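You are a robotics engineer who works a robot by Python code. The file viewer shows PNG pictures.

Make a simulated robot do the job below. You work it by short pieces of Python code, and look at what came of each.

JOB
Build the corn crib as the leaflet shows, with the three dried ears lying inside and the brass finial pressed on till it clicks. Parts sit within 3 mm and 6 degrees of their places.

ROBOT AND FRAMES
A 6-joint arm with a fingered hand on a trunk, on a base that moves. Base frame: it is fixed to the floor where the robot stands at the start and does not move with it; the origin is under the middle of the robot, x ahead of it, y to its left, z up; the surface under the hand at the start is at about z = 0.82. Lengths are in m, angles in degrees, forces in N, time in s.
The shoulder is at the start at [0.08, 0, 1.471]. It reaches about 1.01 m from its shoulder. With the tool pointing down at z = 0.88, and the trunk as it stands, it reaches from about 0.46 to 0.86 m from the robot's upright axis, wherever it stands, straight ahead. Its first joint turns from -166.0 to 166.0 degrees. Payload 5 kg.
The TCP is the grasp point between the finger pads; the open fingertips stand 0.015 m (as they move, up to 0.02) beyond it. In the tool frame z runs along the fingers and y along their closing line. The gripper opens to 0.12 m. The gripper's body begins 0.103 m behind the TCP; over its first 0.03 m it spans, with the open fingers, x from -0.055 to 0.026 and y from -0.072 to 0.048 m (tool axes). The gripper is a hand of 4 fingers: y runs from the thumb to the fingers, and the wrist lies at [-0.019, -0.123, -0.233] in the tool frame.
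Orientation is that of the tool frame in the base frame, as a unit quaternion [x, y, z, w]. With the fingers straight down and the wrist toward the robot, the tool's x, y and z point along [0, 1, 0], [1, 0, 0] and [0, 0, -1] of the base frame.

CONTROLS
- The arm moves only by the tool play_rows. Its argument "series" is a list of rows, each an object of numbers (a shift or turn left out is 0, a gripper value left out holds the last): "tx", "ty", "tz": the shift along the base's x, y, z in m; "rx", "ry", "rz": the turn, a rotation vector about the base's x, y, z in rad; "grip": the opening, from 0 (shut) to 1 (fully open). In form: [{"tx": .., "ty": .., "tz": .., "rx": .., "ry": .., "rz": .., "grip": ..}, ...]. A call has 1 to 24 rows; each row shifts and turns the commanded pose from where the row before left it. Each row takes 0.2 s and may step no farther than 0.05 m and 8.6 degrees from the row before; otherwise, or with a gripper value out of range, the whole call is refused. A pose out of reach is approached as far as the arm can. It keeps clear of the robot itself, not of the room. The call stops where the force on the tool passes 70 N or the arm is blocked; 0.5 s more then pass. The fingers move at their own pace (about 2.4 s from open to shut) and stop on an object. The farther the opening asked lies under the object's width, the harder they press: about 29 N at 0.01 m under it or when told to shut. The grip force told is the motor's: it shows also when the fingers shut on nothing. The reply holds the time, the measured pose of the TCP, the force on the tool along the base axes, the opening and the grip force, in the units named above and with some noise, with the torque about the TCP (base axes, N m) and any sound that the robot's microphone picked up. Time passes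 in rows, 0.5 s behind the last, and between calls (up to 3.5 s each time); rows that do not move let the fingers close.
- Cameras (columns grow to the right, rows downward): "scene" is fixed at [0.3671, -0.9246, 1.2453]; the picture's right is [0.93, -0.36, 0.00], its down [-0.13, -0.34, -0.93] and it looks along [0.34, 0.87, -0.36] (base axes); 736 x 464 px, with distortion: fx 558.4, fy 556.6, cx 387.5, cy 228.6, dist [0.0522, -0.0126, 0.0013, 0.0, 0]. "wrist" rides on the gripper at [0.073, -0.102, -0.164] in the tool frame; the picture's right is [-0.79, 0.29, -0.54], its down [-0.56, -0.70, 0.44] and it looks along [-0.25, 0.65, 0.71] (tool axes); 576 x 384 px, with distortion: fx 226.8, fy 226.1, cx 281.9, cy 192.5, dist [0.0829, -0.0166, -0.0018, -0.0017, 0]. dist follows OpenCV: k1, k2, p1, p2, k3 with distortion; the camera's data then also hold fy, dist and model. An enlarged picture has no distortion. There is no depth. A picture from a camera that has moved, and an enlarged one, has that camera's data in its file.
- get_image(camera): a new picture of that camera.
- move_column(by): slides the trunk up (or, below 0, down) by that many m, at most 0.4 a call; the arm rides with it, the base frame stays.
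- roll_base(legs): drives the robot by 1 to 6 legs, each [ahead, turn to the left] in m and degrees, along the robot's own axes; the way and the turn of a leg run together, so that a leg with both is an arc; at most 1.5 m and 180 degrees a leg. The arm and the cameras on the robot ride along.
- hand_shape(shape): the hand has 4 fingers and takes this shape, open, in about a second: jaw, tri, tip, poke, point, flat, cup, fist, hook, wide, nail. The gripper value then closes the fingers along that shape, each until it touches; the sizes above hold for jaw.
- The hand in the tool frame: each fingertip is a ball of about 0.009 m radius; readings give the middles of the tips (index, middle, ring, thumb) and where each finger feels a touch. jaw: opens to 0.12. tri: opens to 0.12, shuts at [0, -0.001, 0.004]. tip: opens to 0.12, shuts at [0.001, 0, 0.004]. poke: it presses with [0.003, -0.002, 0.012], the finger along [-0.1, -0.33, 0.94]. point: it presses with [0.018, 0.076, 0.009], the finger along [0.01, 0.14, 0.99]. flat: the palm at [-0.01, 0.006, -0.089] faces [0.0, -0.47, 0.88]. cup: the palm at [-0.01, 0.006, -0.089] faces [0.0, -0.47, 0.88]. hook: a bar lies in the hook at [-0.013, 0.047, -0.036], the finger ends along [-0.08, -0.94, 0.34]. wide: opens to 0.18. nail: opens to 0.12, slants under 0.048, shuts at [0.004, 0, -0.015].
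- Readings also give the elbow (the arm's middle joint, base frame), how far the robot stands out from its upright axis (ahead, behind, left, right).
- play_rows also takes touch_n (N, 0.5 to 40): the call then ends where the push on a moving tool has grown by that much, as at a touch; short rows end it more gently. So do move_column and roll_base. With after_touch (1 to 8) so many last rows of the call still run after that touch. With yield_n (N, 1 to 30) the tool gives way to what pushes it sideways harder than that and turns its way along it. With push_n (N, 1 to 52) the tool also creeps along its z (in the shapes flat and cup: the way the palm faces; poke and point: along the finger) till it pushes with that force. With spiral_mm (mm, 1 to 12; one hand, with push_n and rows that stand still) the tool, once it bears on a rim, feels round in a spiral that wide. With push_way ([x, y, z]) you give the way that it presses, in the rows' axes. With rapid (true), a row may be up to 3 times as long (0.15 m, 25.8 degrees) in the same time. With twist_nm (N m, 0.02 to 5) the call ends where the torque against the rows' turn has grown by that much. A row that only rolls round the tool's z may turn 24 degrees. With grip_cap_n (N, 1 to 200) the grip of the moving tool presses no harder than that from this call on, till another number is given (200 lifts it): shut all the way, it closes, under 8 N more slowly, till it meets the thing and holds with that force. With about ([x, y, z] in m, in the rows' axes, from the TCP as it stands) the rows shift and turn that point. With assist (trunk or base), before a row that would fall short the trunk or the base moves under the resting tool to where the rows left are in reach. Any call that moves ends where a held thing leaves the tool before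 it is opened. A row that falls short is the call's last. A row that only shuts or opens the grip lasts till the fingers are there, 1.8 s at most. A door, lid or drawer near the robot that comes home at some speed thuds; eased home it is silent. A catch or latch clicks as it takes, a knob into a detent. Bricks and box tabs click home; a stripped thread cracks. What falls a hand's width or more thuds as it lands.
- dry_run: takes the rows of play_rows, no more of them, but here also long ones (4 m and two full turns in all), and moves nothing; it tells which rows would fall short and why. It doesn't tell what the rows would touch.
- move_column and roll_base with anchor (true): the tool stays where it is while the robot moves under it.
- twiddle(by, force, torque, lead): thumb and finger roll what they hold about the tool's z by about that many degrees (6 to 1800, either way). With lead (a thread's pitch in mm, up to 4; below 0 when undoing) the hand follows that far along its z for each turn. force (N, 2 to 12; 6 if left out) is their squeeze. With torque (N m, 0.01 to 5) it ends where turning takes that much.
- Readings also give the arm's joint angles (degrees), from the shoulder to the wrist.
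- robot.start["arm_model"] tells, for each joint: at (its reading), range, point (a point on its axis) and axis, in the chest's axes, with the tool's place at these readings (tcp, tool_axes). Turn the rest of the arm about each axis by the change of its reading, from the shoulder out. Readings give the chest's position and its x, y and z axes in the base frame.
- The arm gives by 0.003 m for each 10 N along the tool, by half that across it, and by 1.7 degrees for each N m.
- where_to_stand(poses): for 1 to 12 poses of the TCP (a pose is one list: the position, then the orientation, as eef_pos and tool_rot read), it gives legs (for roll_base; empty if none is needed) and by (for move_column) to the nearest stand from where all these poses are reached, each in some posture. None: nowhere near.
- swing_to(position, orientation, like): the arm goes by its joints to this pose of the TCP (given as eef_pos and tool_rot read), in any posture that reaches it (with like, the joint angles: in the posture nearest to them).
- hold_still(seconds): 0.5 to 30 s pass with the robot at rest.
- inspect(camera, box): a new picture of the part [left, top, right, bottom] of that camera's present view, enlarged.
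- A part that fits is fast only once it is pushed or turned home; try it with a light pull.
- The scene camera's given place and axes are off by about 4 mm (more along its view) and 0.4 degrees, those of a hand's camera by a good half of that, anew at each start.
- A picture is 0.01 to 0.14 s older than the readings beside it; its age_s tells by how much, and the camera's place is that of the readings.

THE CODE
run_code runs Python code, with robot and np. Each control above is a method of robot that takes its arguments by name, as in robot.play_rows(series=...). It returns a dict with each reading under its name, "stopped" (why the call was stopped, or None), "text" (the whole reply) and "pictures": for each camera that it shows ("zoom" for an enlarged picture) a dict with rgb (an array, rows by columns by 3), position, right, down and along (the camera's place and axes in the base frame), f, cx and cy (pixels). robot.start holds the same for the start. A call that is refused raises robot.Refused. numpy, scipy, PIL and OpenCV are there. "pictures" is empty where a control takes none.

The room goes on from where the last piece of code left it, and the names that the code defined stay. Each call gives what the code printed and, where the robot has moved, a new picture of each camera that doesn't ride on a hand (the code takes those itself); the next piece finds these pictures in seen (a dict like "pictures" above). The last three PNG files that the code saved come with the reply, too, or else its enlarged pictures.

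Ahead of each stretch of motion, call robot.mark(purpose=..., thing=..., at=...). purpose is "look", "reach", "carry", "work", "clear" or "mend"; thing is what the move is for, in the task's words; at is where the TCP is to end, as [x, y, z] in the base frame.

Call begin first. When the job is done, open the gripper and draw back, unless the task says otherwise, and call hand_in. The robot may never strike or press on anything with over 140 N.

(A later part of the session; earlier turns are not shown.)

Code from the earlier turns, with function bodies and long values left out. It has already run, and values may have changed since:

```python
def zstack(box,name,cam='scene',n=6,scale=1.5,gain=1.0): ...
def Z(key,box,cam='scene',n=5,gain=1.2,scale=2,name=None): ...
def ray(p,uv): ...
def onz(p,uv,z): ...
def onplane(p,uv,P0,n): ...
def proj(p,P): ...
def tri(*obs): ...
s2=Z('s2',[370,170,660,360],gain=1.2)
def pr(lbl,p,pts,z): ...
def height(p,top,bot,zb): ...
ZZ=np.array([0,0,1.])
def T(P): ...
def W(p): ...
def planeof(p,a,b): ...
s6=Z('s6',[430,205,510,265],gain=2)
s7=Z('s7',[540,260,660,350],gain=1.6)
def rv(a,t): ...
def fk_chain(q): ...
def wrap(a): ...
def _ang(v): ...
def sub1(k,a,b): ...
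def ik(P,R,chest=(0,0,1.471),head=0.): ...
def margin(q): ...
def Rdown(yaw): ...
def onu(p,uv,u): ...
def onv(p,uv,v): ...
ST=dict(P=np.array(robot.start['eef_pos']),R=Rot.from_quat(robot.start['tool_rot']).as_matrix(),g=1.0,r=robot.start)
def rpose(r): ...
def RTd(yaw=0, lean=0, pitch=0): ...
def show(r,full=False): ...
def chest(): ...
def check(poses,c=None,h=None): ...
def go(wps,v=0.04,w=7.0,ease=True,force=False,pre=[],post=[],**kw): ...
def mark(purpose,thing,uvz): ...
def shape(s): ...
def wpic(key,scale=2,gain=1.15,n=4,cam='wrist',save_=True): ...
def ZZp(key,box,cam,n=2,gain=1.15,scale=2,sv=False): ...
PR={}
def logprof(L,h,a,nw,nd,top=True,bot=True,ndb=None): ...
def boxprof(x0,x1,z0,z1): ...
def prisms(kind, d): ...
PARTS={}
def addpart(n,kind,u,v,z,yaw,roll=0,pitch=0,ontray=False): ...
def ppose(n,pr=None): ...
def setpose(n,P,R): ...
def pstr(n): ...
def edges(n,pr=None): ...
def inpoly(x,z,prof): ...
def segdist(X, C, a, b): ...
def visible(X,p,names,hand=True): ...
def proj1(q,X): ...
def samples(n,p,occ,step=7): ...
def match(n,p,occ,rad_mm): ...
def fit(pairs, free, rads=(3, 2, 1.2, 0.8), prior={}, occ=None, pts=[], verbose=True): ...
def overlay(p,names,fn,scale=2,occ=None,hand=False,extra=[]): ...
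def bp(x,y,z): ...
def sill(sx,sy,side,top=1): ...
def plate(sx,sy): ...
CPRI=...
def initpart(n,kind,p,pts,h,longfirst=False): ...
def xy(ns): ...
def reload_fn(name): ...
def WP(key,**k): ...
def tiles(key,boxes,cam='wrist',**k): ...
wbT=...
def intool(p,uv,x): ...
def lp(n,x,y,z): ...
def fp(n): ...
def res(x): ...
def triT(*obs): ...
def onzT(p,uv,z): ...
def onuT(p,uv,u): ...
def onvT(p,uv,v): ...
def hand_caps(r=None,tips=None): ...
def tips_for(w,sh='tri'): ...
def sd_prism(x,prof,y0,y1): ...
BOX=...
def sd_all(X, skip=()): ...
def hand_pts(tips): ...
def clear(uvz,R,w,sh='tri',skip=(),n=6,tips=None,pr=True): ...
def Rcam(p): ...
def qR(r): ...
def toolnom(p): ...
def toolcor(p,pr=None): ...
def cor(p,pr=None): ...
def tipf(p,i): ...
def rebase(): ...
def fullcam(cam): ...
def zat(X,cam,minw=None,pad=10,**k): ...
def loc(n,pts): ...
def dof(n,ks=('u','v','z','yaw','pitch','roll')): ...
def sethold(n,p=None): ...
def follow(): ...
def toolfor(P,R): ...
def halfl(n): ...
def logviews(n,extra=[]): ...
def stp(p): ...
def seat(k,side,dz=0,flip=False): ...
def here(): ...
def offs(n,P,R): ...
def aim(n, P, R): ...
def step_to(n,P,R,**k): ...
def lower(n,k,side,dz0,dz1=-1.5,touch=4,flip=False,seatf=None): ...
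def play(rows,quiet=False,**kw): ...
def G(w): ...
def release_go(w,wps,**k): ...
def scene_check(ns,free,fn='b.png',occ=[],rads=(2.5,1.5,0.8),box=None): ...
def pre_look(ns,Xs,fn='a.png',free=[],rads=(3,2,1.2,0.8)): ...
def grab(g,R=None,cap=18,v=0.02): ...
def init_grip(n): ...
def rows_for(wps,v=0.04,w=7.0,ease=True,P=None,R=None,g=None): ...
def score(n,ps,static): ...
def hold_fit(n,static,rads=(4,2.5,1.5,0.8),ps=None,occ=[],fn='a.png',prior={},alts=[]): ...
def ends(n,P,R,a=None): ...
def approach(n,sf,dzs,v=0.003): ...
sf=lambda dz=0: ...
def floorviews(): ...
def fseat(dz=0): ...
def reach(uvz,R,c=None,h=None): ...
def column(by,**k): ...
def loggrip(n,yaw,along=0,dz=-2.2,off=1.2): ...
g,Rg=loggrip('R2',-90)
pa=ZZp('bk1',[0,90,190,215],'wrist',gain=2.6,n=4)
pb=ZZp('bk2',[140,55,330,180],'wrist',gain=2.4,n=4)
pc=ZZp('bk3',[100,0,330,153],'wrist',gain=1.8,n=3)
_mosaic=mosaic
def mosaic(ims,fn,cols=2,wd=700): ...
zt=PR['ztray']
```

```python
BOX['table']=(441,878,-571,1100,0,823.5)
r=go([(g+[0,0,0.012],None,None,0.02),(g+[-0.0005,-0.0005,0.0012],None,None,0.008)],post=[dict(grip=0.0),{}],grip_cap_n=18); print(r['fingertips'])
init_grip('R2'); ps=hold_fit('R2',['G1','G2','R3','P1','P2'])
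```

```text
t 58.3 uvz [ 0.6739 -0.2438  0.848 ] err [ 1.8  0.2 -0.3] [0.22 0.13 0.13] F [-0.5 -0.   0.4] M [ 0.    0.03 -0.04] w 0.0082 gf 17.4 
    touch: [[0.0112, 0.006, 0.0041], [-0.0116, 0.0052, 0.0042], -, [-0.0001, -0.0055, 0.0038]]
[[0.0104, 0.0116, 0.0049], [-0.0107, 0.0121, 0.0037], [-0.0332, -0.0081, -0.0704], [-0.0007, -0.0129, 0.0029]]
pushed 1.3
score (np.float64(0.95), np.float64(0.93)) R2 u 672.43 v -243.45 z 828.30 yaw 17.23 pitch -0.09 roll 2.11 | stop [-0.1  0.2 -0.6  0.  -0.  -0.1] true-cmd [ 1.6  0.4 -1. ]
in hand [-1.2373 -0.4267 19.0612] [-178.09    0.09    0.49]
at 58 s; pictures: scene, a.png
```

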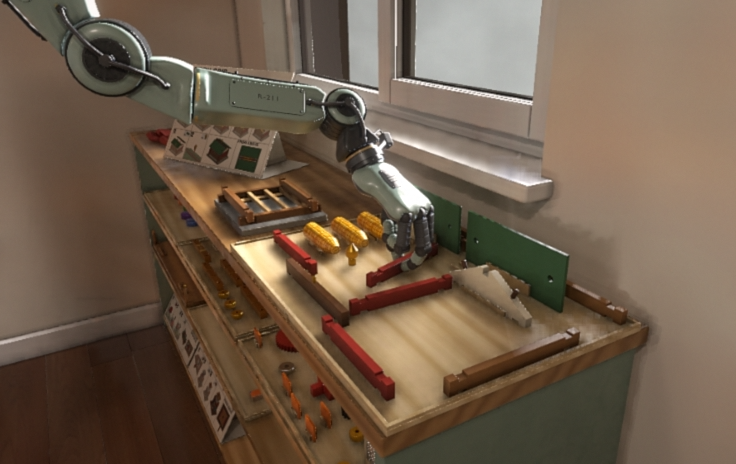

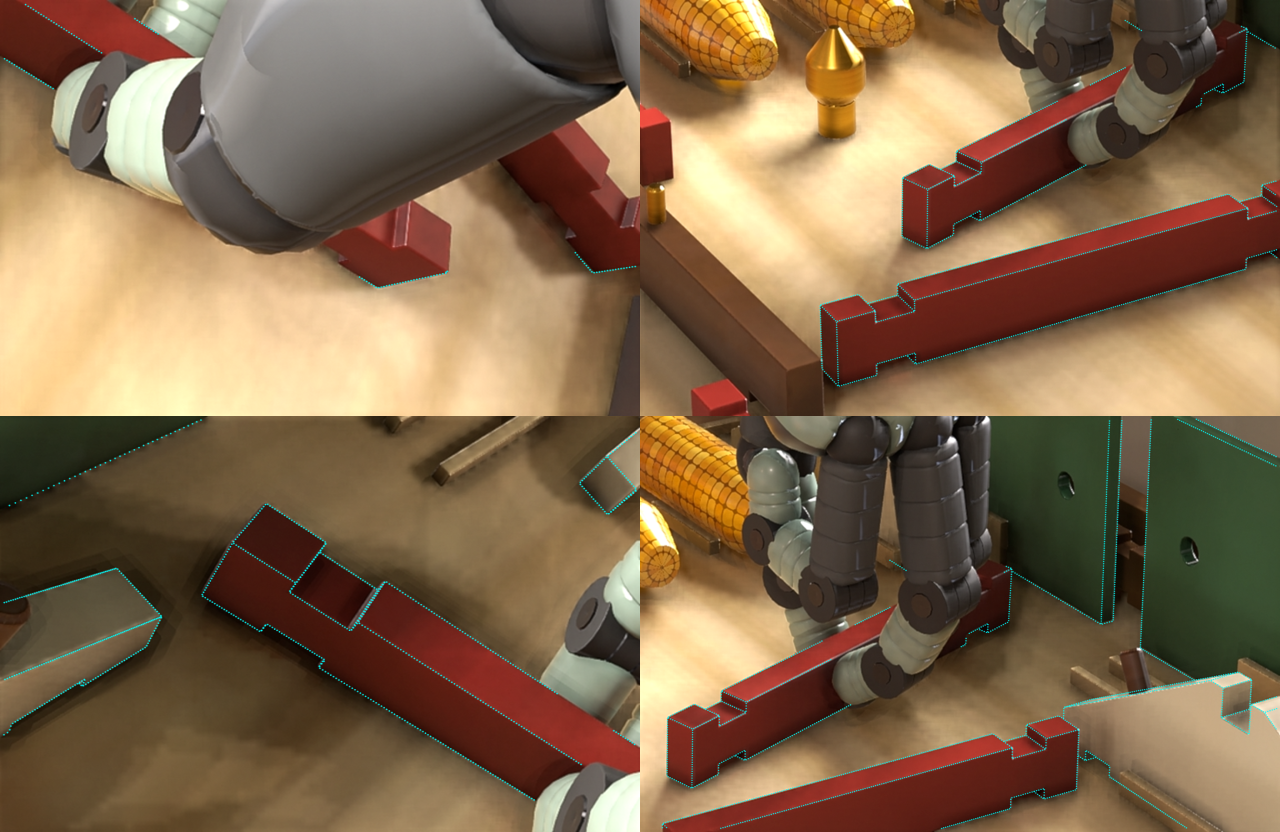

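```python
def seat_on(a,b,side,dz=0,flip=False):
    # a: lower log on the minus side, b: on the plus side; side: sign along the lower logs (base axes)
    _,Rb=ppose('base'); Ns=[]
    for n in (a,b):
        P,R=ppose(n); br=PARTS[n]['kind']=='B'; s=np.sign(R[:,0]@(Rb[:,1] if br else Rb[:,0])); Ns.append(P+R@np.array([s*side*(PR['aB'] if br else PR['aR']),0,PR['h']-PR['nd']])/1000)
    x=Ns[1]-Ns[0]; x[2]=0; x/=np.linalg.norm(x); x=-x if flip else x
    return (Ns[0]+Ns[1])/2+[0,0,(dz-PR['nd'])/1000],np.c_[x,np.cross(ZZ,x),ZZ]
def refit_low(ns,ps,static,held=None,sig=0.7,keys=('u','v','yaw')):
    wp=[p for p in ps if p['cam']=='wrist']; sk=stp(wp[0]) if wp else []; fr=[n+'.'+k for n in ns for k in keys]; hd=dof(held) if held else []
    fit([(p,ns+static+([held] if held else [])) for p in ps],sk+fr+hd,rads=(1.5,0.9),prior={**{k:CPRI[k] for k in sk},**{k:(PR[k],sig) for k in fr},**{k:(PR[k],2) for k in hd}},verbose=False)
    for n in ns: print('  ',pstr(n))
BIAS=np.array([0.0019,0,-0.0008])
sf=lambda dz=0:seat_on('B1','B2',1,dz)
tp,tR=toolfor(*sf(12)); tp=tp-BIAS; mark('carry','first red log',toolfor(*sf())[0]); h=here()
r=go([(h+[0,0,0.02],None,None,0.02),(h+[-0.03,0.02,0.065],None),(h+[-0.06,0.12,0.075],tR),(tp+[0,-0.045,0.028],tR),(tp+[0,0,0.014],tR,None,0.02),(tp,tR,None,0.006)],v=0.04)
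follow(); ps=hold_fit('R2',['base','B1','B2','floor']); refit_low(['B1','B2'],ps,['base','floor'],'R2'); ends('R2',*sf());
```

```text
t 62.9 uvz [0.581  0.2531 0.8925] err [ 0.6  0.5 -1.4] [-0.02  0.27  0.08] F [0.9 0.  0.3] M [ 0.02 -0.01  0.  ] w 0.0081 gf 18.1 
    touch: [[0.0113, 0.0053, 0.0037], [-0.0101, 0.0049, 0.0049], -, [0.0004, -0.0061, 0.0032]]
score (np.float64(0.96), np.float64(0.9)) R2 u 581.96 v 254.04 z 873.43 yaw -1.64 pitch 0.36 roll -0.45 | stop [ 1.5  0.8 -0.3 -0.   0.1 -0.1] true-cmd [ 2.1  1.4 -1.7]
in hand [-0.4823 -0.7492 18.7441] [-178.49   -0.      0.67]
   B1 u 510.39 v 169.73 z 848.08 yaw 88.52 pitch -0.07 roll 0.00
   B2 u 647.04 v 165.27 z 847.87 yaw 88.57 pitch -0.07 roll 0.00
ends off [ 1.04  1.22 11.83] [ 1.05  1.65 11.01] roll -0.3
at 63 s; pictures: scene, a.png
```

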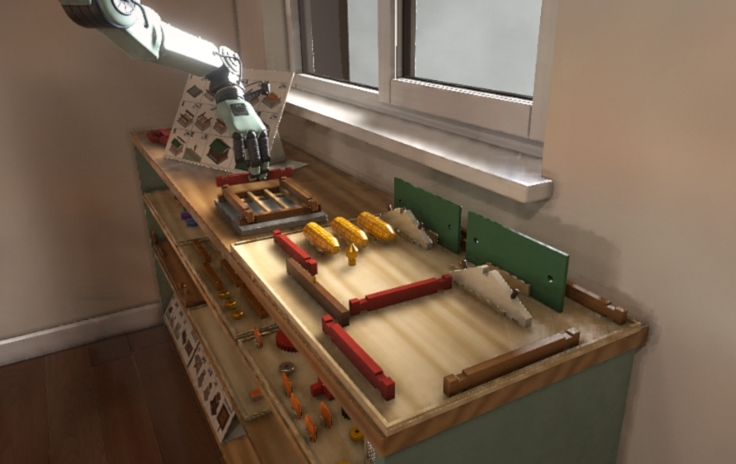

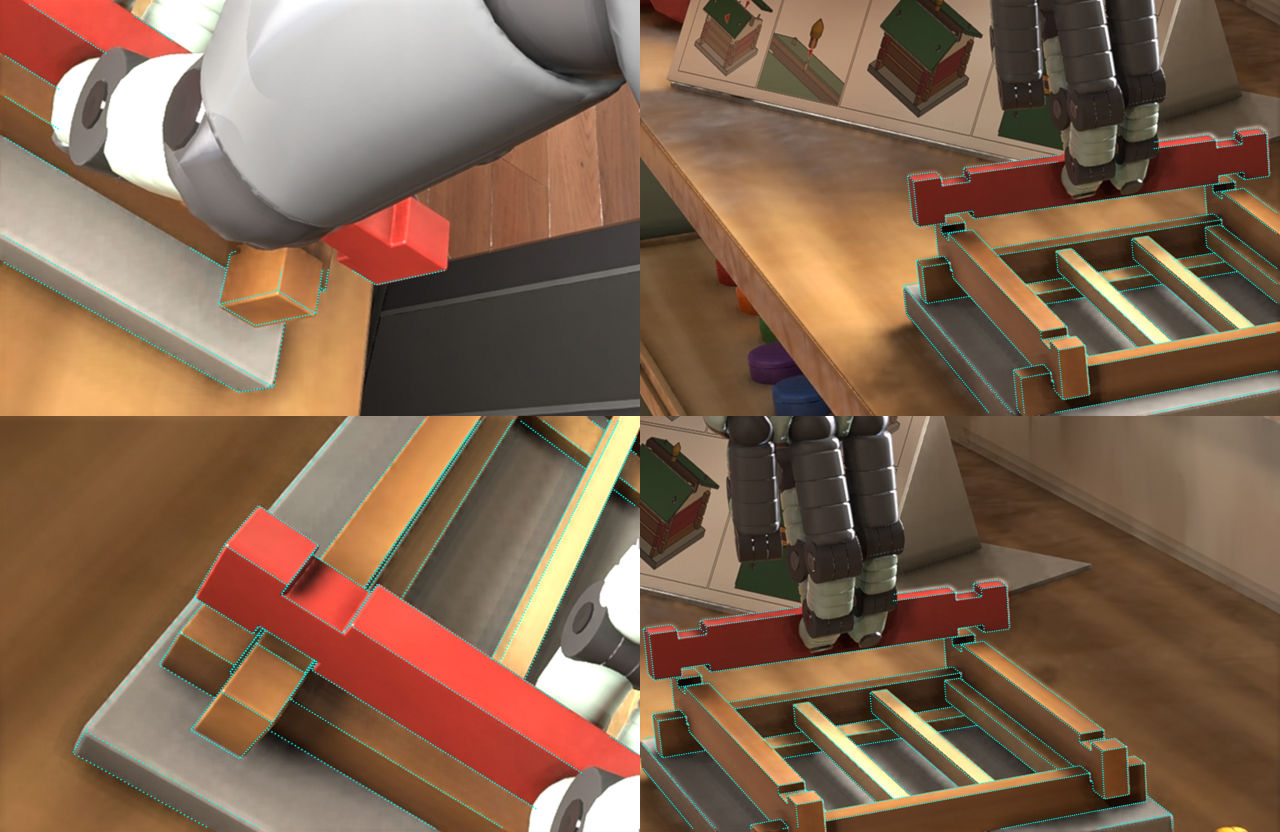

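```python
def settle(n,sf,static,views=None,first=(9.0,6.8),dz0=6.0,tol=1.9):
    V_=lambda: views() if views else None
    approach(n,sf,first); hold_fit(n,static,ps=V_(),rads=(2.5,1.5,0.8),fn=None); e=ends(n,*sf())
    if abs(e[:,:2]).max()>tol: print('too far off, stop'); hold_fit(n,static,ps=V_()); return None
    r=lower(n,0,0,min(dz0,max(e[:,2].min(),5.0)),dz1=-1.0,touch=3,seatf=sf)
    ps=hold_fit(n,static,ps=V_(),rads=(2.5,1.5,0.8),alts=[sf()]); e=ends(n,*sf()); return e
e=settle('R2',sf,['base','B1','B2','floor'])
```

```text
t 63.9 uvz [0.5817 0.2518 0.8871] err [ 2.5  0.8 -2.2] [-0.14 -0.19  0.15] F [-0.3  1.3 -0.4] M [-0.02 -0.01  0.02] w 0.0077 gf 18.3 
    touch: [[0.0101, 0.0059, 0.0038], [-0.0121, 0.0051, 0.0041], -, [0.0005, -0.005, 0.0026]]
score (np.float64(0.96), np.float64(0.87)) R2 u 581.37 v 252.24 z 869.31 yaw -1.71 pitch -0.31 roll -0.09 | stop [-0.   0.4  1.3  0.   0.   0. ] true-cmd [ 2.5  1.2 -0.8]
in hand [-0.4973 -0.5673 19.1231] [-178.41   -0.11    0.76]
ends off [ 0.49 -0.45  6.89] [ 0.5  -0.08  7.64] roll -0.1
t 65.2 uvz [0.5802 0.2524 0.8847] err [ 1.4  1.1 -0.1] [ 0.03 -0.07  0.19] F [0.9 0.4 1.4] M [-0.02  0.    0.01] w 0.007 gf 17.7 STOP:stopped in row 4: the force on the tool changed by as much as was asked; the commanded pose now lies on the row's line, as far along as the tool got
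    touch: [[0.0114, 0.005, 0.0035], [-0.0122, 0.0047, 0.0047], -, [-0.0001, -0.0067, 0.0027]]
score (np.float64(0.95), np.float64(0.86)) R2 u 581.00 v 253.48 z 865.87 yaw -0.03 pitch 0.02 roll 0.17 | stop [ 1.5  0.8  0.7  0.1  0.1 -0. ] true-cmd [2.9 2.  0.6]
in hand [-0.753  -0.7204 19.518 ] [-178.42    0.02   -0.98]
ends off [ 0.09 -1.2   3.85] [0.16 3.15 3.8 ] roll 0.2
at 65 s; pictures: scene, a.png
```

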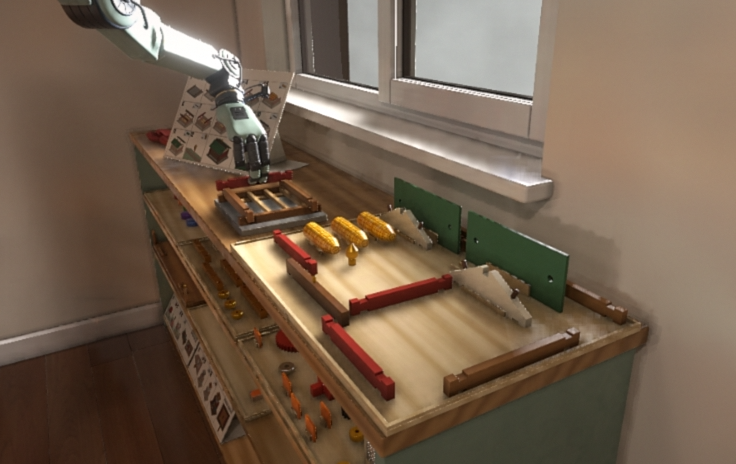

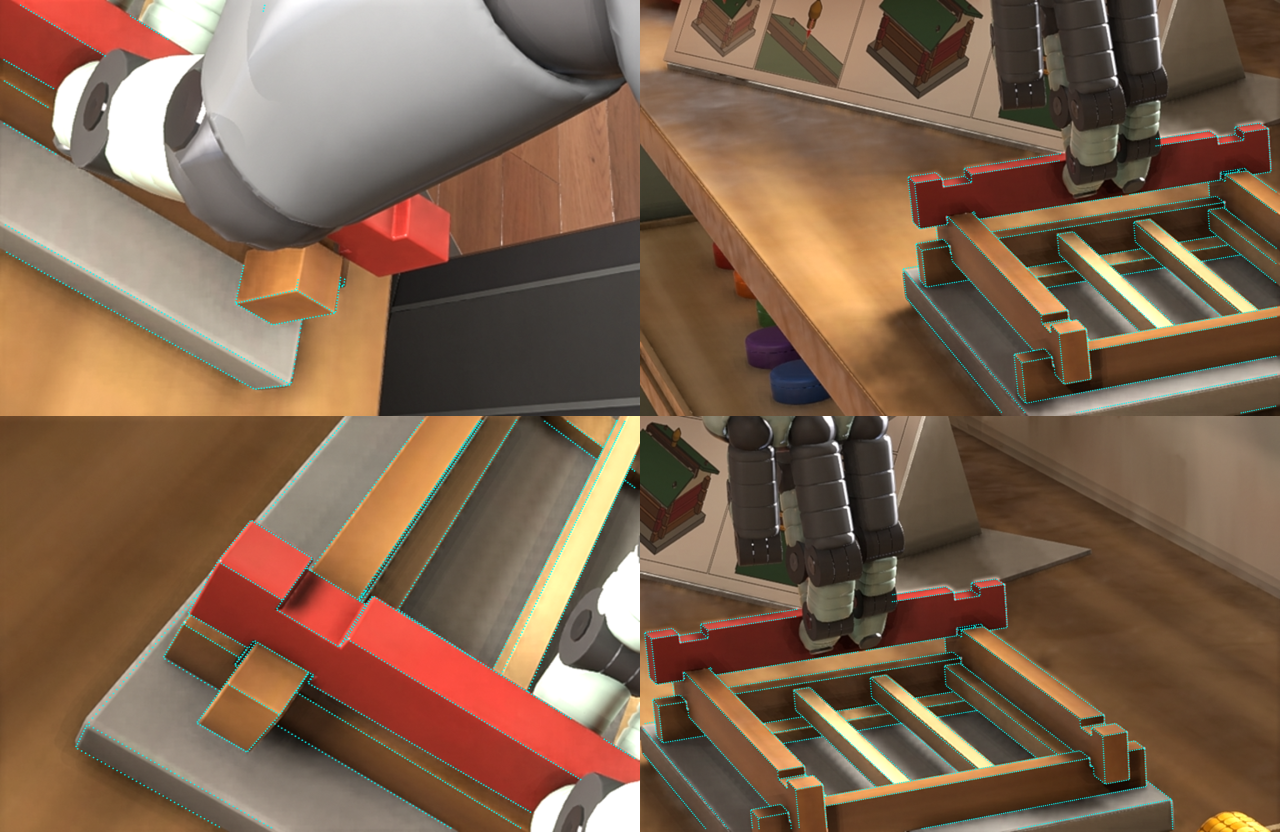

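```python
mark('carry','first red log',toolfor(*sf())[0])
Pc,Rc=ppose('R2'); a=aim('R2',Pc+[0,0,0.0018],Rc); b=aim('R2',*sf(5.8))
r=go([a+(None,0.002),b+(None,0.002)],w=1.0,ease=False); setpose('R2',*sf(5.8))
ps=hold_fit('R2',['base','B1','B2','floor'],rads=(3,2,1.2,0.8),fn=None); e=ends('R2',*sf()); print(r['fingertips'])
```

```text
t 66.0 uvz [0.5799 0.2523 0.8869] err [1.2 1.9 0.2] [0.21 0.03 0.19] F [-0.3  0.   0.1] M [ 0.03 -0.    0.02] w 0.007 gf 17.9 
    touch: [[0.0113, 0.005, 0.0043], [-0.0123, 0.0046, 0.0036], -, [-0.0001, -0.0067, 0.0034]]
score (np.float64(0.94), np.float64(0.88)) R2 u 580.84 v 253.44 z 867.48 yaw -2.21 pitch 0.39 roll 0.30 | stop [1.8 0.9 0.3 0.1 0.  0. ] true-cmd [3.  2.8 0.5]
in hand [-0.8434 -0.6213 19.6973] [-178.29   -0.35   -0.68]
ends off [-0.02  1.34  5.9 ] [-0.05  0.52  4.97] roll 0.3
[[0.0103, 0.0112, 0.0055], [-0.0107, 0.0121, 0.0037], [-0.0334, -0.005, -0.0789], [0.0002, -0.015, 0.0023]]
at 66 s; pictures: scene, 507_zoom.png, 508_zoom.png, 509_zoom.png
```

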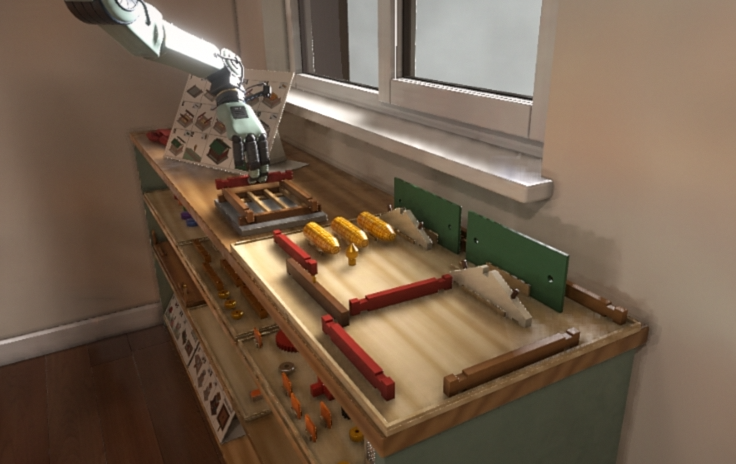

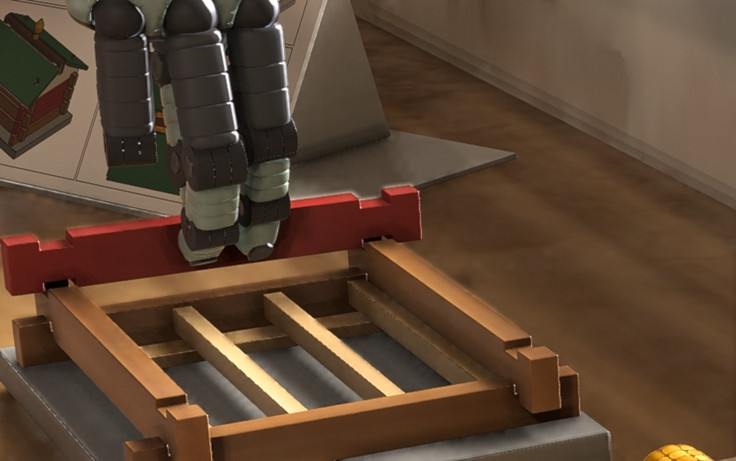

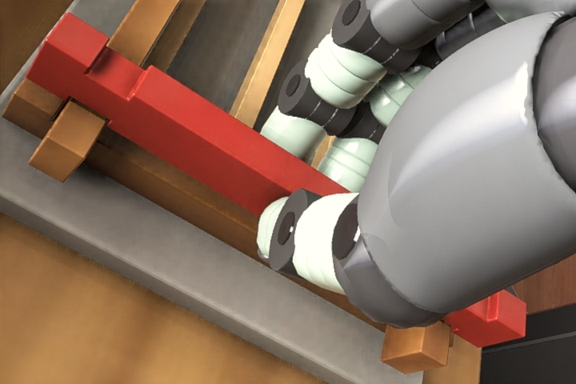

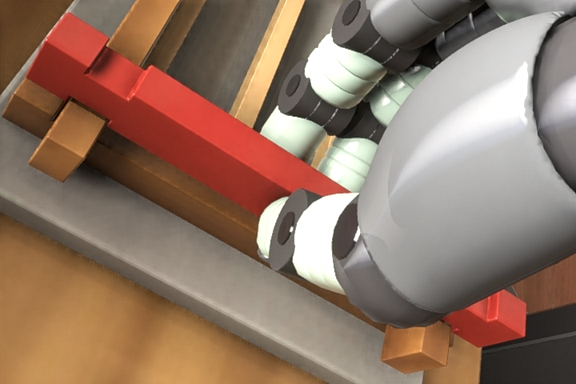

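```python
r=lower('R2',0,0,5.4,dz1=-1.0,touch=3,seatf=sf)
ps=hold_fit('R2',['base','B1','B2','floor'],rads=(2.5,1.5,0.8),alts=[sf()]); e=ends('R2',*sf()); print(r['fingertips'])
```

```text
t 67.4 uvz [0.579  0.2504 0.8842] err [ 0.4  0.8 -0.1] [-0.18  0.26 -0.04] F [0.8 0.9 0.7] M [-0.   -0.01 -0.01] w 0.0077 gf 18.5 STOP:stopped in row 4: the force on the tool changed by as much as was asked; the commanded pose now lies on the row's line, as far along as the tool got
    touch: [[0.0117, 0.0055, 0.0036], [-0.0115, 0.0051, 0.0038], -, [0.0, -0.0066, 0.0026]]
score (np.float64(0.95), np.float64(0.86)) R2 u 581.47 v 251.92 z 865.84 yaw -2.22 pitch -0.04 roll -0.28 | stop [ 3.   1.4  1.   0.1 -0.  -0. ] true-cmd [3.4 2.2 1. ]
in hand [-0.5879 -0.802  19.3763] [-178.17   -0.07   -0.63]
ends off [ 0.61 -0.16  3.75] [ 0.58 -1.01  3.83] roll -0.3
[[0.0103, 0.0112, 0.0055], [-0.0107, 0.0121, 0.0037], [-0.0334, -0.005, -0.0789], [0.0002, -0.015, 0.0023]]
at 67 s; pictures: scene, a.png
```

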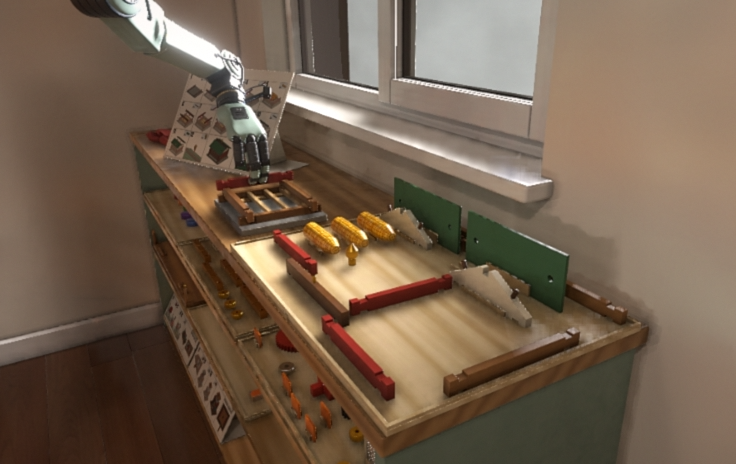

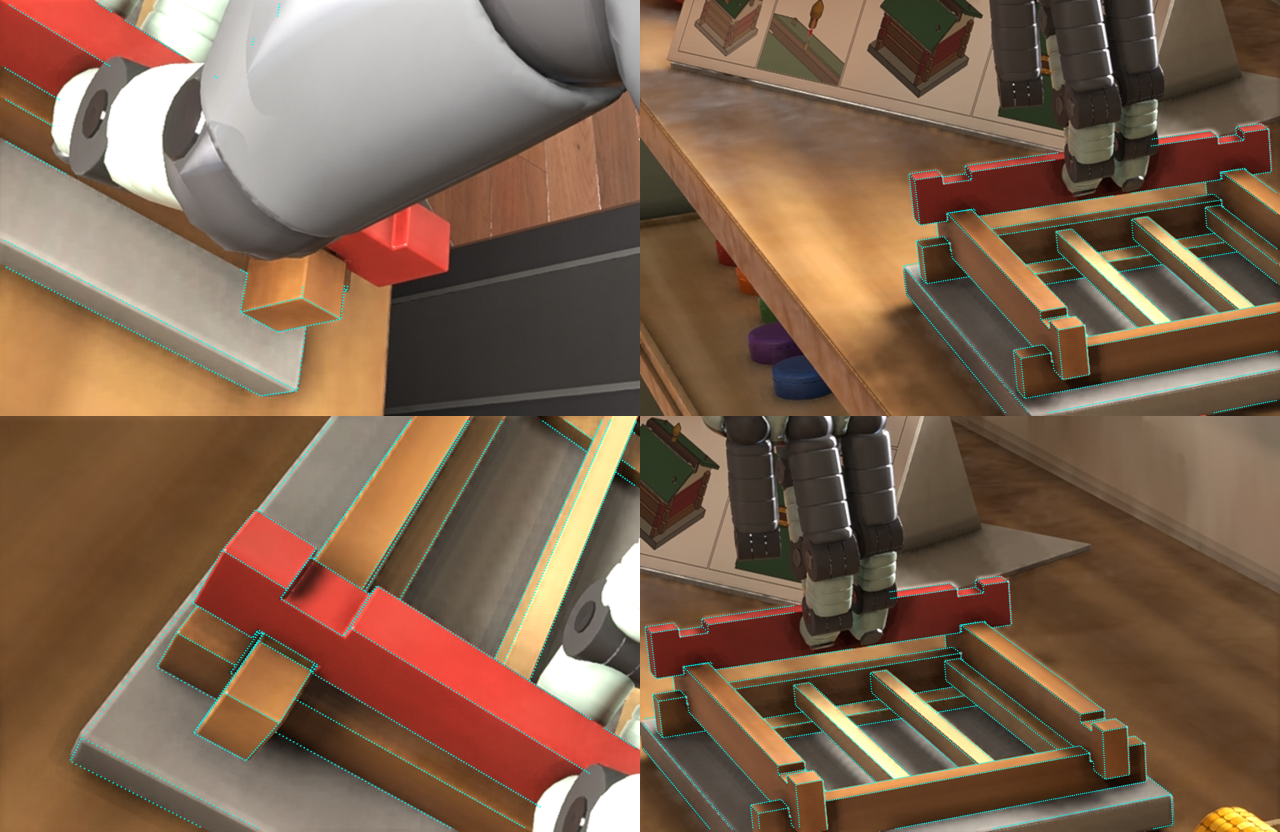

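```python
def wiggle(n,sf,dza=3.0,dzb=1.8,rad=0.8,ph=0,dz1=-0.8,touch=7):
    P,R=ST['P'],ST['R']; rows=[]; wps=[]
    for i,dz in enumerate(np.linspace(dza,dzb,6)):
        Ps,Rs=sf(dz); a=ph+i*2*np.pi/5; wps.append(aim(n,Ps+W([np.cos(a),np.sin(a),0])*rad/1000*(i>0),Rs))
    wps+=[aim(n,*sf(dzb-1.0)),aim(n,*sf(dz1))]
    for a in wps:
        rr,_=rows_for([a],v=0.01,ease=False,P=P,R=R); rows+=rr; P,R=W(a[0]),a[1]
    r=play(rows,touch_n=touch); follow(); return r
r=wiggle('R2',sf,ph=np.radians(60))
ps=hold_fit('R2',['base','B1','B2','floor'],rads=(2.5,1.5,0.8),alts=[sf()]); e=ends('R2',*sf())
```

```text
t 69.4 uvz [0.5782 0.251  0.8803] err [0.1 1.  0.6] [-0.02  0.08  0.06] F [ 0.5 -1.6  0.7] M [-0.01  0.03  0.03] w 0.0078 gf 17.6 
    touch: [[0.0093, 0.0046, 0.0046], [-0.0122, 0.0046, 0.0036], -, [0.0, -0.0067, 0.0032]]
score (np.float64(0.93), np.float64(0.84)) R2 u 580.54 v 252.01 z 861.80 yaw -1.99 pitch -0.03 roll -0.38 | stop [ 3.3  0.8  1.2  0.  -0.  -0. ] true-cmd [3.5 1.8 1.8]
in hand [-1.0373 -0.7391 19.672 ] [-178.62   -0.26   -0.42]
ends off [-0.32 -0.35 -0.28] [-0.33 -0.64 -0.22] roll -0.4
at 69 s; pictures: scene, a.png
```

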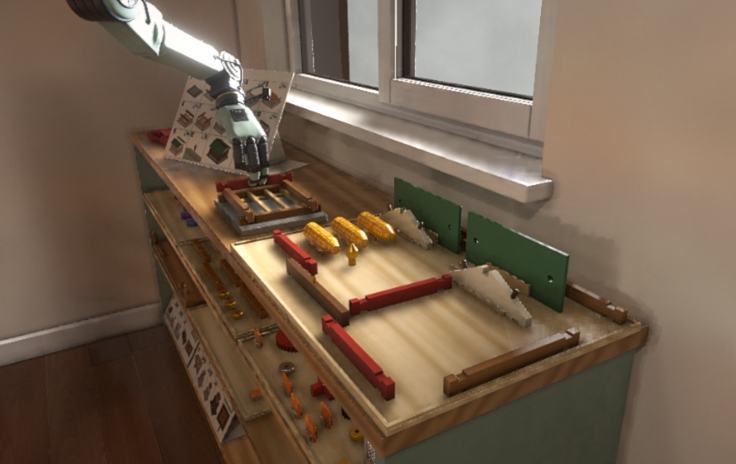

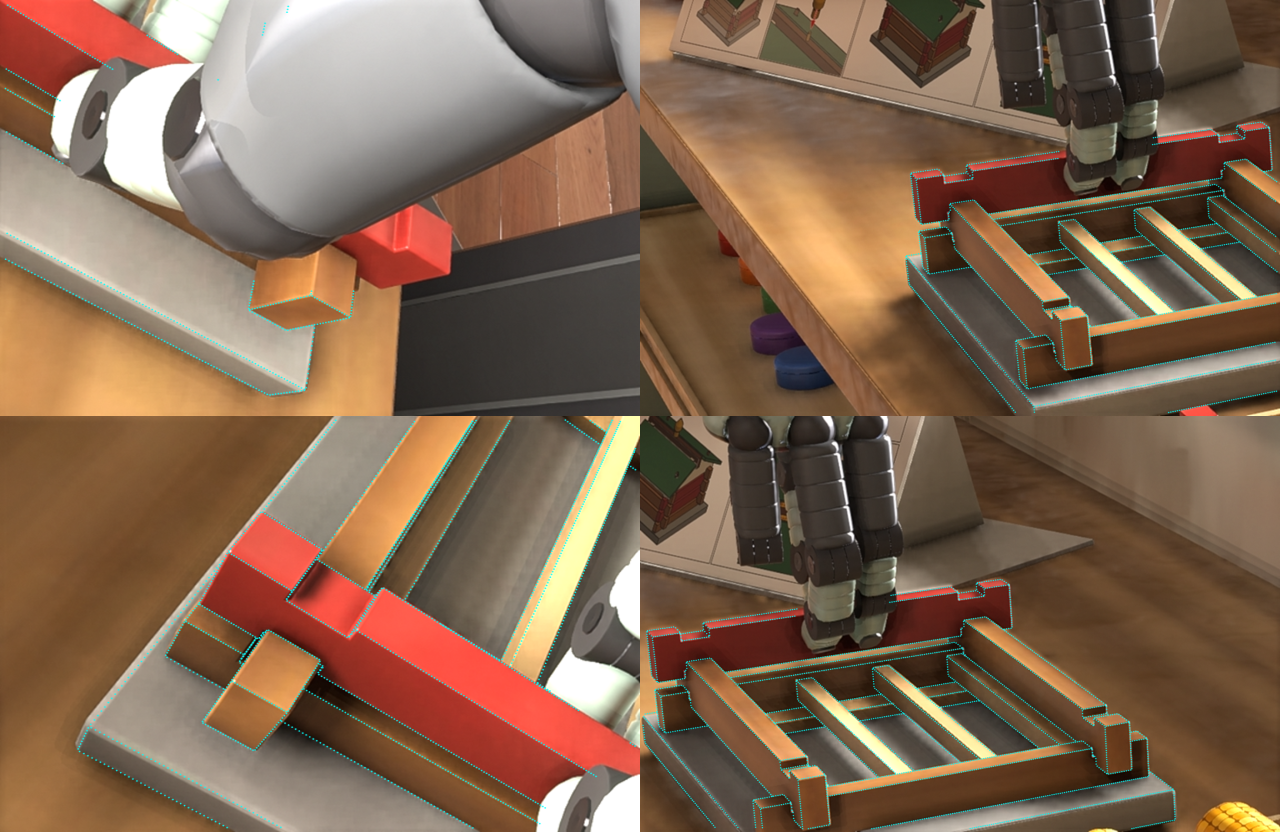

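```python
def fetch(prev,name,g,Rg,via,w=0.026,lift=0.028,cap=18,wrel=0.024):
    h=here(); mark('clear',prev,h+[0,0,lift]); release_go(wrel,[(h+[0,0,lift],None)],v=0.025)
    mark('reach',name,g)
    return go(via+[(g+[0,0,0.035],Rg,w,0.03),(g+[0,0,0.010],Rg,None,0.02),(g,Rg,None,0.008)],v=0.045,w=7.5,post=[dict(grip=0.0),{},{}],grip_cap_n=cap)
g,Rg=loggrip('R3',-90); g=g+[-0.001,0,0.0003]; clear(g,Rg,0.026); h=here()
r=fetch('first red log','second red log',g,Rg,[(h+[0,-0.05,0.042],None),(g+[-0.003,0.05,0.065],Rg)]); print(r['fingertips'])
init_grip('R3'); ps=hold_fit('R3',['G2','ridge','P2','B3'],fn='b.png')
scene_check(['R2','B1','B2','base','floor'],dof('R2',('u','z','pitch')),fn='a.png'); ends('R2',*sf());
```

```text
[ 611.4 -335.2  847.4] [(5.0, 'R3', 't3'), (5.7, 'trayf', 'i3'), (9.7, 'table', 'i3'), (66.1, 'ridge', 'r1'), (81.0, 'rG2a', 'i3'), (83.6, 'G2', 'i1')]
t 71.7 uvz [0.5782 0.2522 0.9076] err [ 0.1  2.2 -0.1] [-0.25  0.11  0.06] F [0.  0.8 0.2] M [ 0.02 -0.    0.  ] w 0.0248 gf 0.0 
t 77.2 uvz [ 0.6136 -0.3322  0.8473] err [ 2.2  2.9 -0.1] [-0.1   0.13  0.25] F [ 0.1 -0.6 -0.5] M [-0.02 -0.01  0.04] w 0.0077 gf 18.5 
    touch: [[0.0112, 0.0045, 0.0047], [-0.0108, 0.0046, 0.0046], -, [-0.0002, -0.0076, 0.0026]]
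[[0.0114, 0.0112, 0.0053], [-0.0109, 0.0108, 0.0048], [-0.0329, -0.0082, -0.0719], [0.0002, -0.0154, 0.0031]]
pushed -3.9
score (np.float64(0.92), np.float64(0.94)) R3 u 612.12 v -332.77 z 828.39 yaw -1.20 pitch -0.02 roll 0.77 | stop [-1.4 -2.   0.9  0.   0.  -0. ] true-cmd [0.8 1.  0.8]
in hand [-0.0963 -1.4573 19.8081] [-179.17    0.15   -0.4 ]
fit n=1128 med|res| 0.17 mm R2.u=580.42(0.11) R2.z=861.76(0.07) R2.pitch=-0.06(0.07)
ends off [-0.45 -0.35 -0.36] [-0.46 -0.64 -0.22] roll -0.4
at 77 s; pictures: scene, b.png, a.png
```

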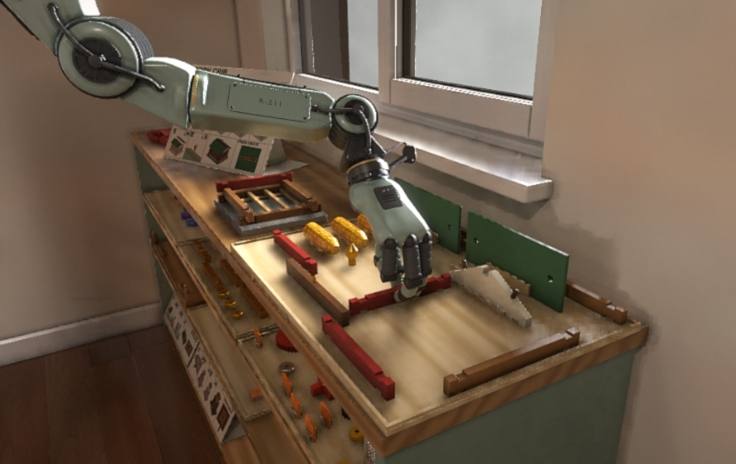

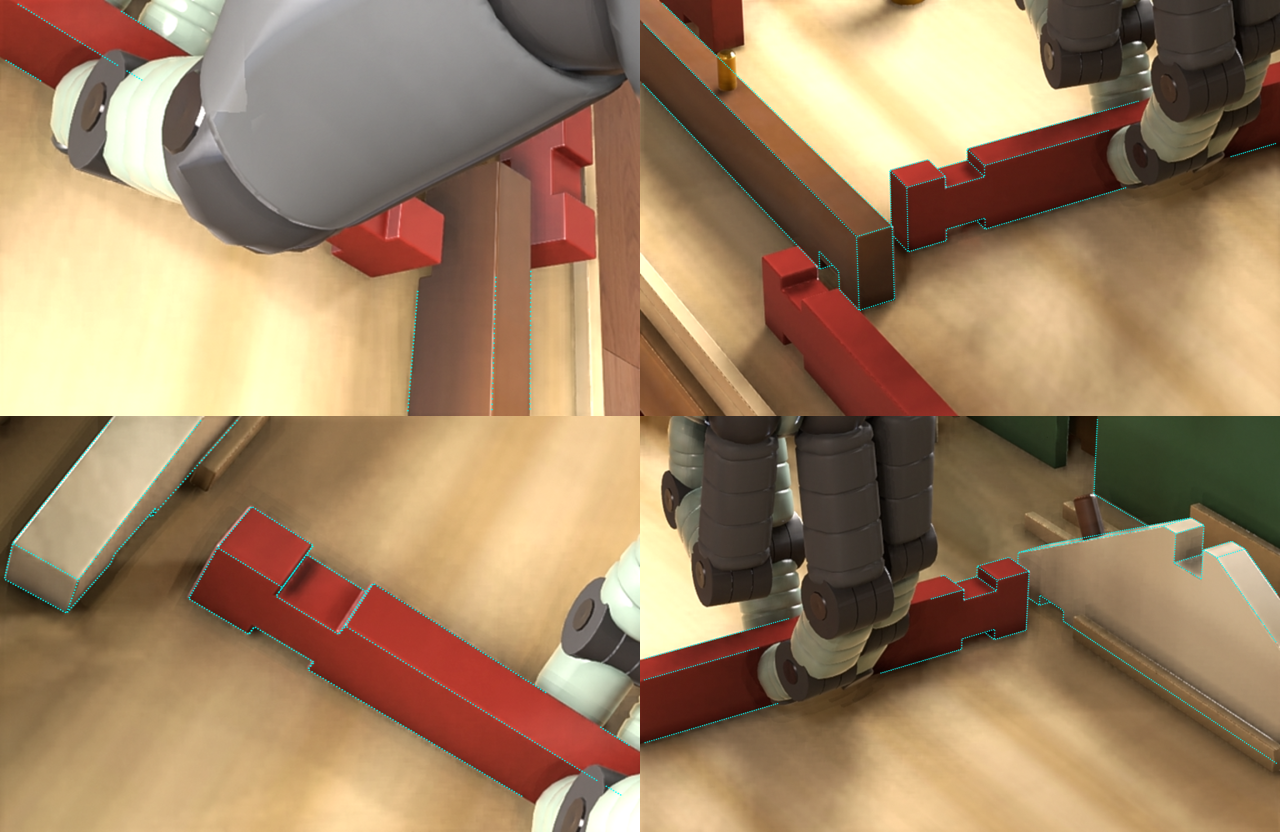

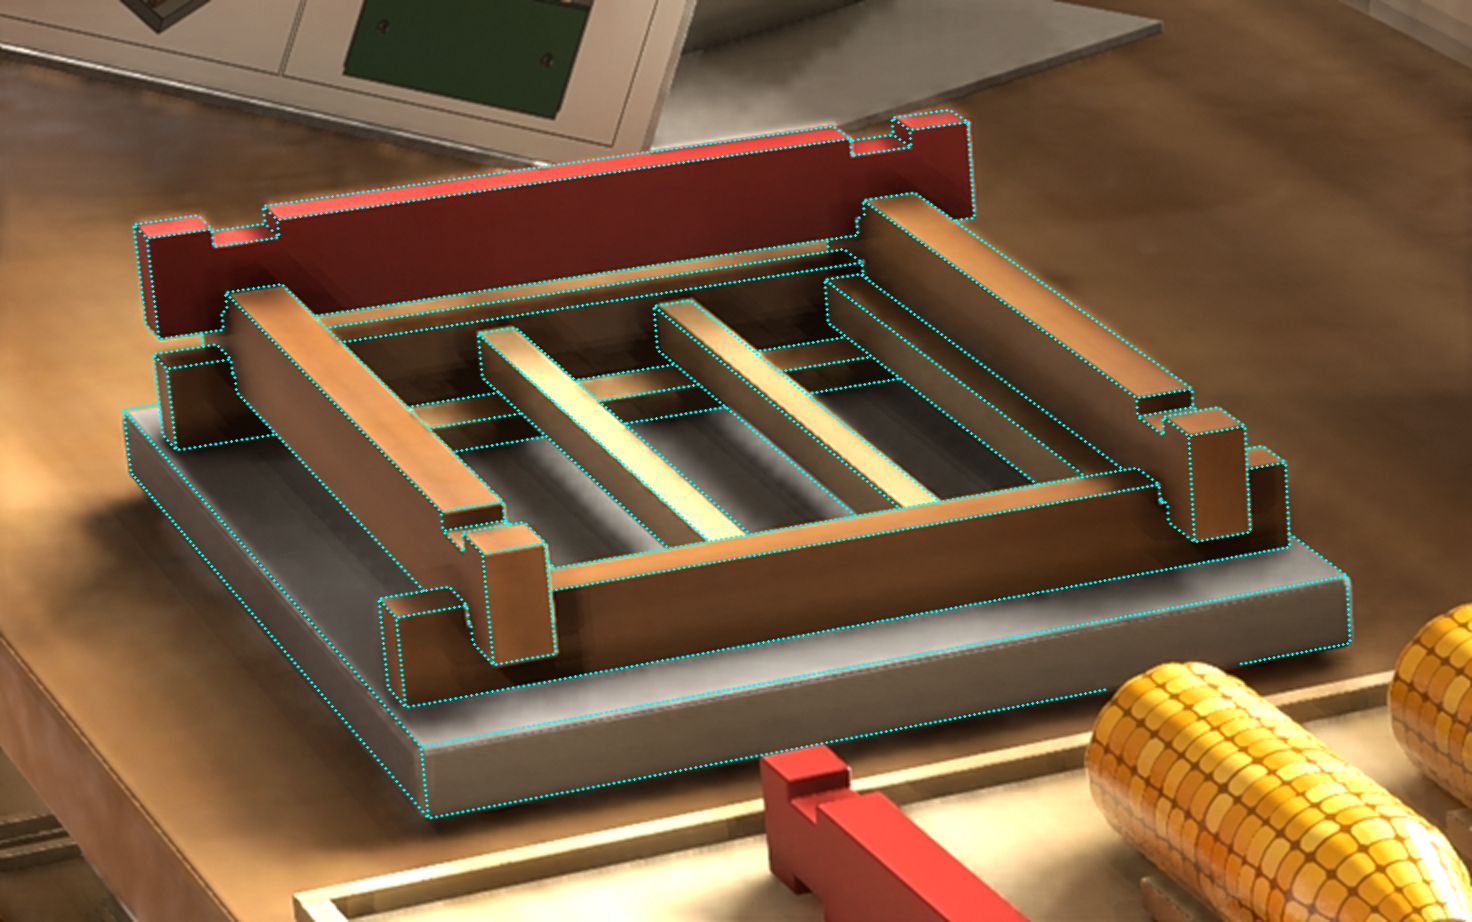

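```python
sf=lambda dz=0:seat_on('B1','B2',-1,dz)
tp,tR=toolfor(*sf(11.5)); tp=tp-[0.0023,0.0012,0.0]; mark('carry','second red log',toolfor(*sf())[0]); h=here()
r=go([(h+[0,0,0.025],None,None,0.02),(h+[-0.005,0.03,0.066],None),(tp+[0,-0.045,0.026],tR),(tp+[0,0,0.014],tR,None,0.02),(tp,tR,None,0.006)],v=0.04)
stat=['base','B1','B2','floor','R2']
follow(); ps=hold_fit('R3',stat,fn=None); refit_low(['B1','B2'],ps,['base','floor'],'R3'); e=ends('R3',*sf())
def settle(n,sf,static,views=None,first=(9.0,6.3),tol=1.9):
    V_=lambda: views() if views else None
    approach(n,sf,first); hold_fit(n,static,ps=V_(),rads=(3,2,1.2,0.8),fn=None); e=ends(n,*sf())
    if abs(e[:,:2]).max()>tol: print('too far off, stop'); hold_fit(n,static,ps=V_()); return None
    a=aim(n,*sf(5.2)); b=aim(n,*sf(2.0)); c_=aim(n,*sf(-1.0))
    go([a+(None,0.002),b+(None,0.0016),c_+(None,0.0025)],ease=False,w=1.5,touch_n=3); follow()
    ps=hold_fit(n,static,ps=V_(),rads=(2.5,1.5,0.8),alts=[sf()]); e=ends(n,*sf()); return e
if abs(e[:,:2]).max()<4: e=settle('R3',sf,stat)
```

```text
t 81.1 uvz [0.5771 0.0809 0.8935] err [2.7 0.8 0.3] [-0.08 -0.08  0.34] F [ 0.2  0.2 -0.3] M [-0.03  0.01 -0.01] w 0.0077 gf 18.4 
    touch: [[0.0106, 0.0042, 0.005], [-0.0109, 0.0041, 0.004], -, [0.0001, -0.0066, 0.0027]]
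score (np.float64(0.94), np.float64(0.88)) R3 u 577.78 v 83.25 z 873.91 yaw -2.09 pitch 0.10 roll 0.32 | stop [ 0.4  0.7 -0.4  0.   0.1  0.1] true-cmd [ 3.1  1.5 -0.1]
in hand [ 0.3201 -1.9482 19.1597] [-178.82   -0.07    0.14]
   B1 u 510.45 v 168.54 z 848.08 yaw 88.37 pitch -0.07 roll 0.00
   B2 u 646.83 v 165.20 z 847.87 yaw 88.66 pitch -0.07 roll 0.00
ends off [ 1.3   2.23 12.18] [ 1.25  0.61 11.95] roll 0.4
t 82.1 uvz [0.5749 0.0811 0.8873] err [ 1.8  2.4 -0.1] [-0.05  0.28  0.12] F [-0.3 -0.6 -0.8] M [-0.01 -0.02  0.02] w 0.0077 gf 18.2 
    touch: [[0.0105, 0.0037, 0.0057], [-0.0115, 0.0038, 0.0045], -, [-0.0002, -0.0071, 0.0035]]
score (np.float64(0.94), np.float64(0.88)) R3 u 575.81 v 82.10 z 867.93 yaw -1.54 pitch 0.25 roll -0.14 | stop [ 0.6 -0.6 -0.3  0.   0.1  0. ] true-cmd [ 2.4  1.8 -0.4]
in hand [ 0.4135 -2.0299 19.016 ] [-178.84    0.05    0.07]
ends off [-0.61  0.43  6.38] [-0.62  0.11  5.78] roll -0.1
t 83.4 uvz [0.5758 0.0806 0.884 ] err [2.2 2.2 0. ] [ 0.12  0.05 -0.02] F [-0.6  0.7  0.6] M [-0.01  0.    0.01] w 0.0071 gf 18.1 STOP:stopped in row 4: the force on the tool changed by as much as was asked; the commanded pose now lies on the row's line, as far along as the tool got
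    touch: [[0.0113, 0.0041, 0.005], [-0.0112, 0.0046, 0.0039], -, [-0.0013, -0.0081, 0.0033]]
score (np.float64(0.89), np.float64(0.84)) R3 u 576.92 v 81.12 z 865.11 yaw -1.21 pitch 0.70 roll -0.05 | stop [ 1.2 -1.   0.5  0.   0.1  0.1] true-cmd [3.4 1.2 0.5]
in hand [-0.1601 -1.8449 19.3695] [-179.15   -0.75   -0.25]
ends off [ 0.49 -0.93  4.09] [ 0.49 -0.47  2.43] roll -0.1
at 83 s; pictures: scene, a.png
```

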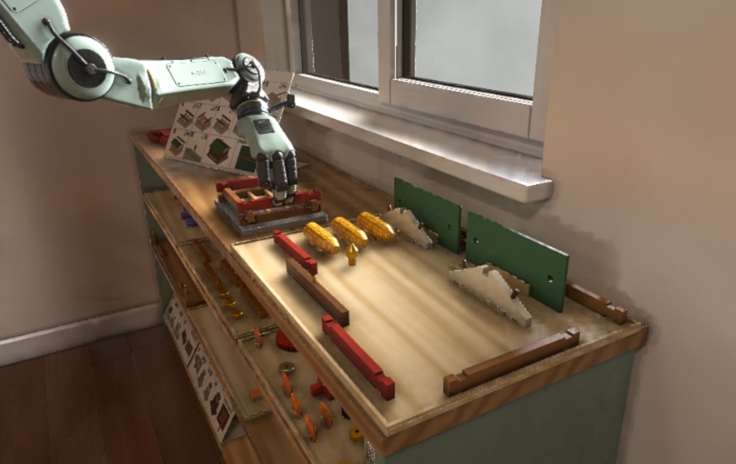

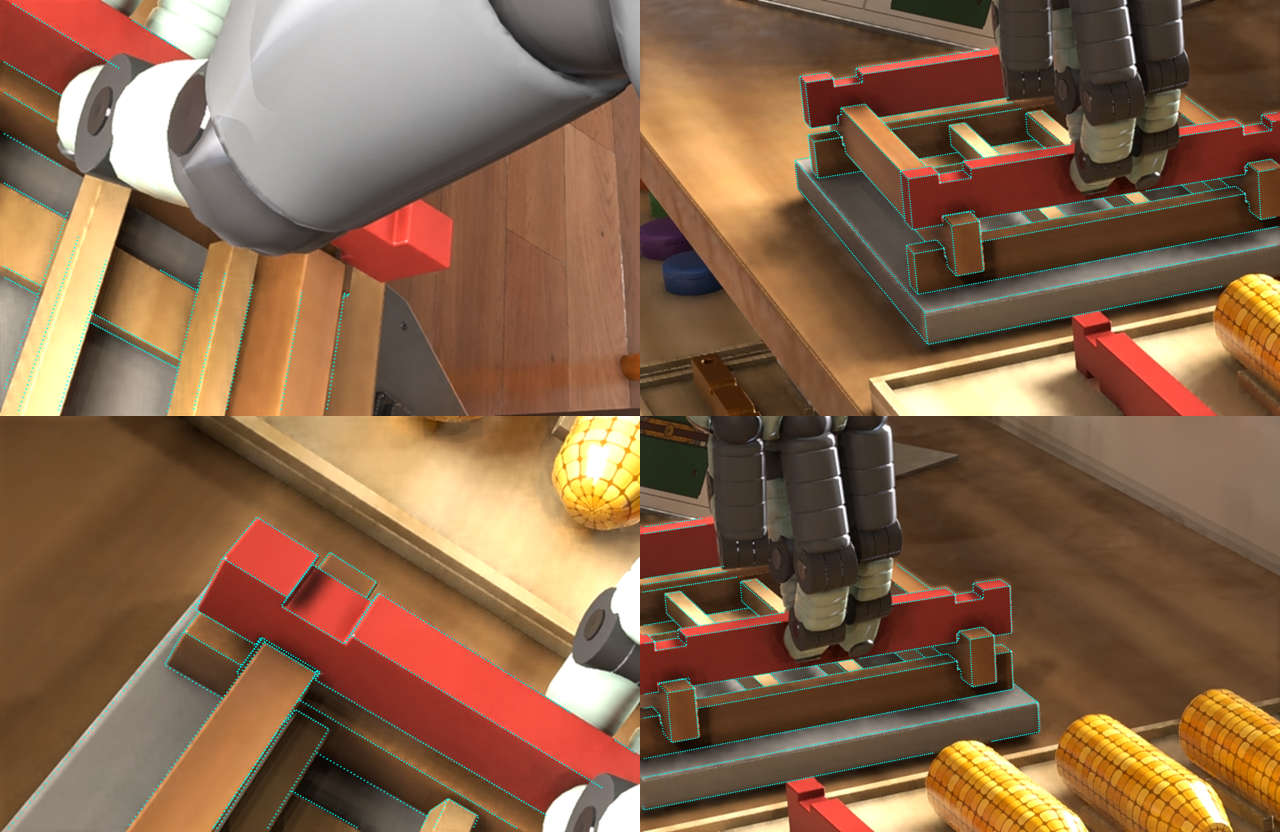

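```python
r=wiggle('R3',sf,dza=2.9,dzb=1.8,rad=0.7,ph=np.radians(60))
ps=hold_fit('R3',stat,rads=(2.5,1.5,0.8),alts=[sf()]); e=ends('R3',*sf())
```

```text
t 85.4 uvz [0.5738 0.0813 0.881 ] err [0.9 2.2 1.1] [ 0.22 -0.19 -0.04] F [1.1 0.  0. ] M [-0.03 -0.   -0.02] w 0.0071 gf 17.7 
    touch: [[0.0106, 0.0046, 0.0056], [-0.0119, 0.0042, 0.0037], -, [-0.0006, -0.0078, 0.002]]
score (np.float64(0.92), np.float64(0.86)) R3 u 576.15 v 81.42 z 862.16 yaw -1.36 pitch -0.26 roll 0.03 | stop [ 2.2 -1.4  0.6 -0.   0.1  0.1] true-cmd [3.1 0.7 1.7]
in hand [-0.1836 -1.8202 19.4103] [-179.18   -0.73   -0.14]
ends off [-0.28 -0.46 -0.  ] [-0.28 -0.36  0.62] roll 0.0
at 85 s; pictures: scene, a.png
```

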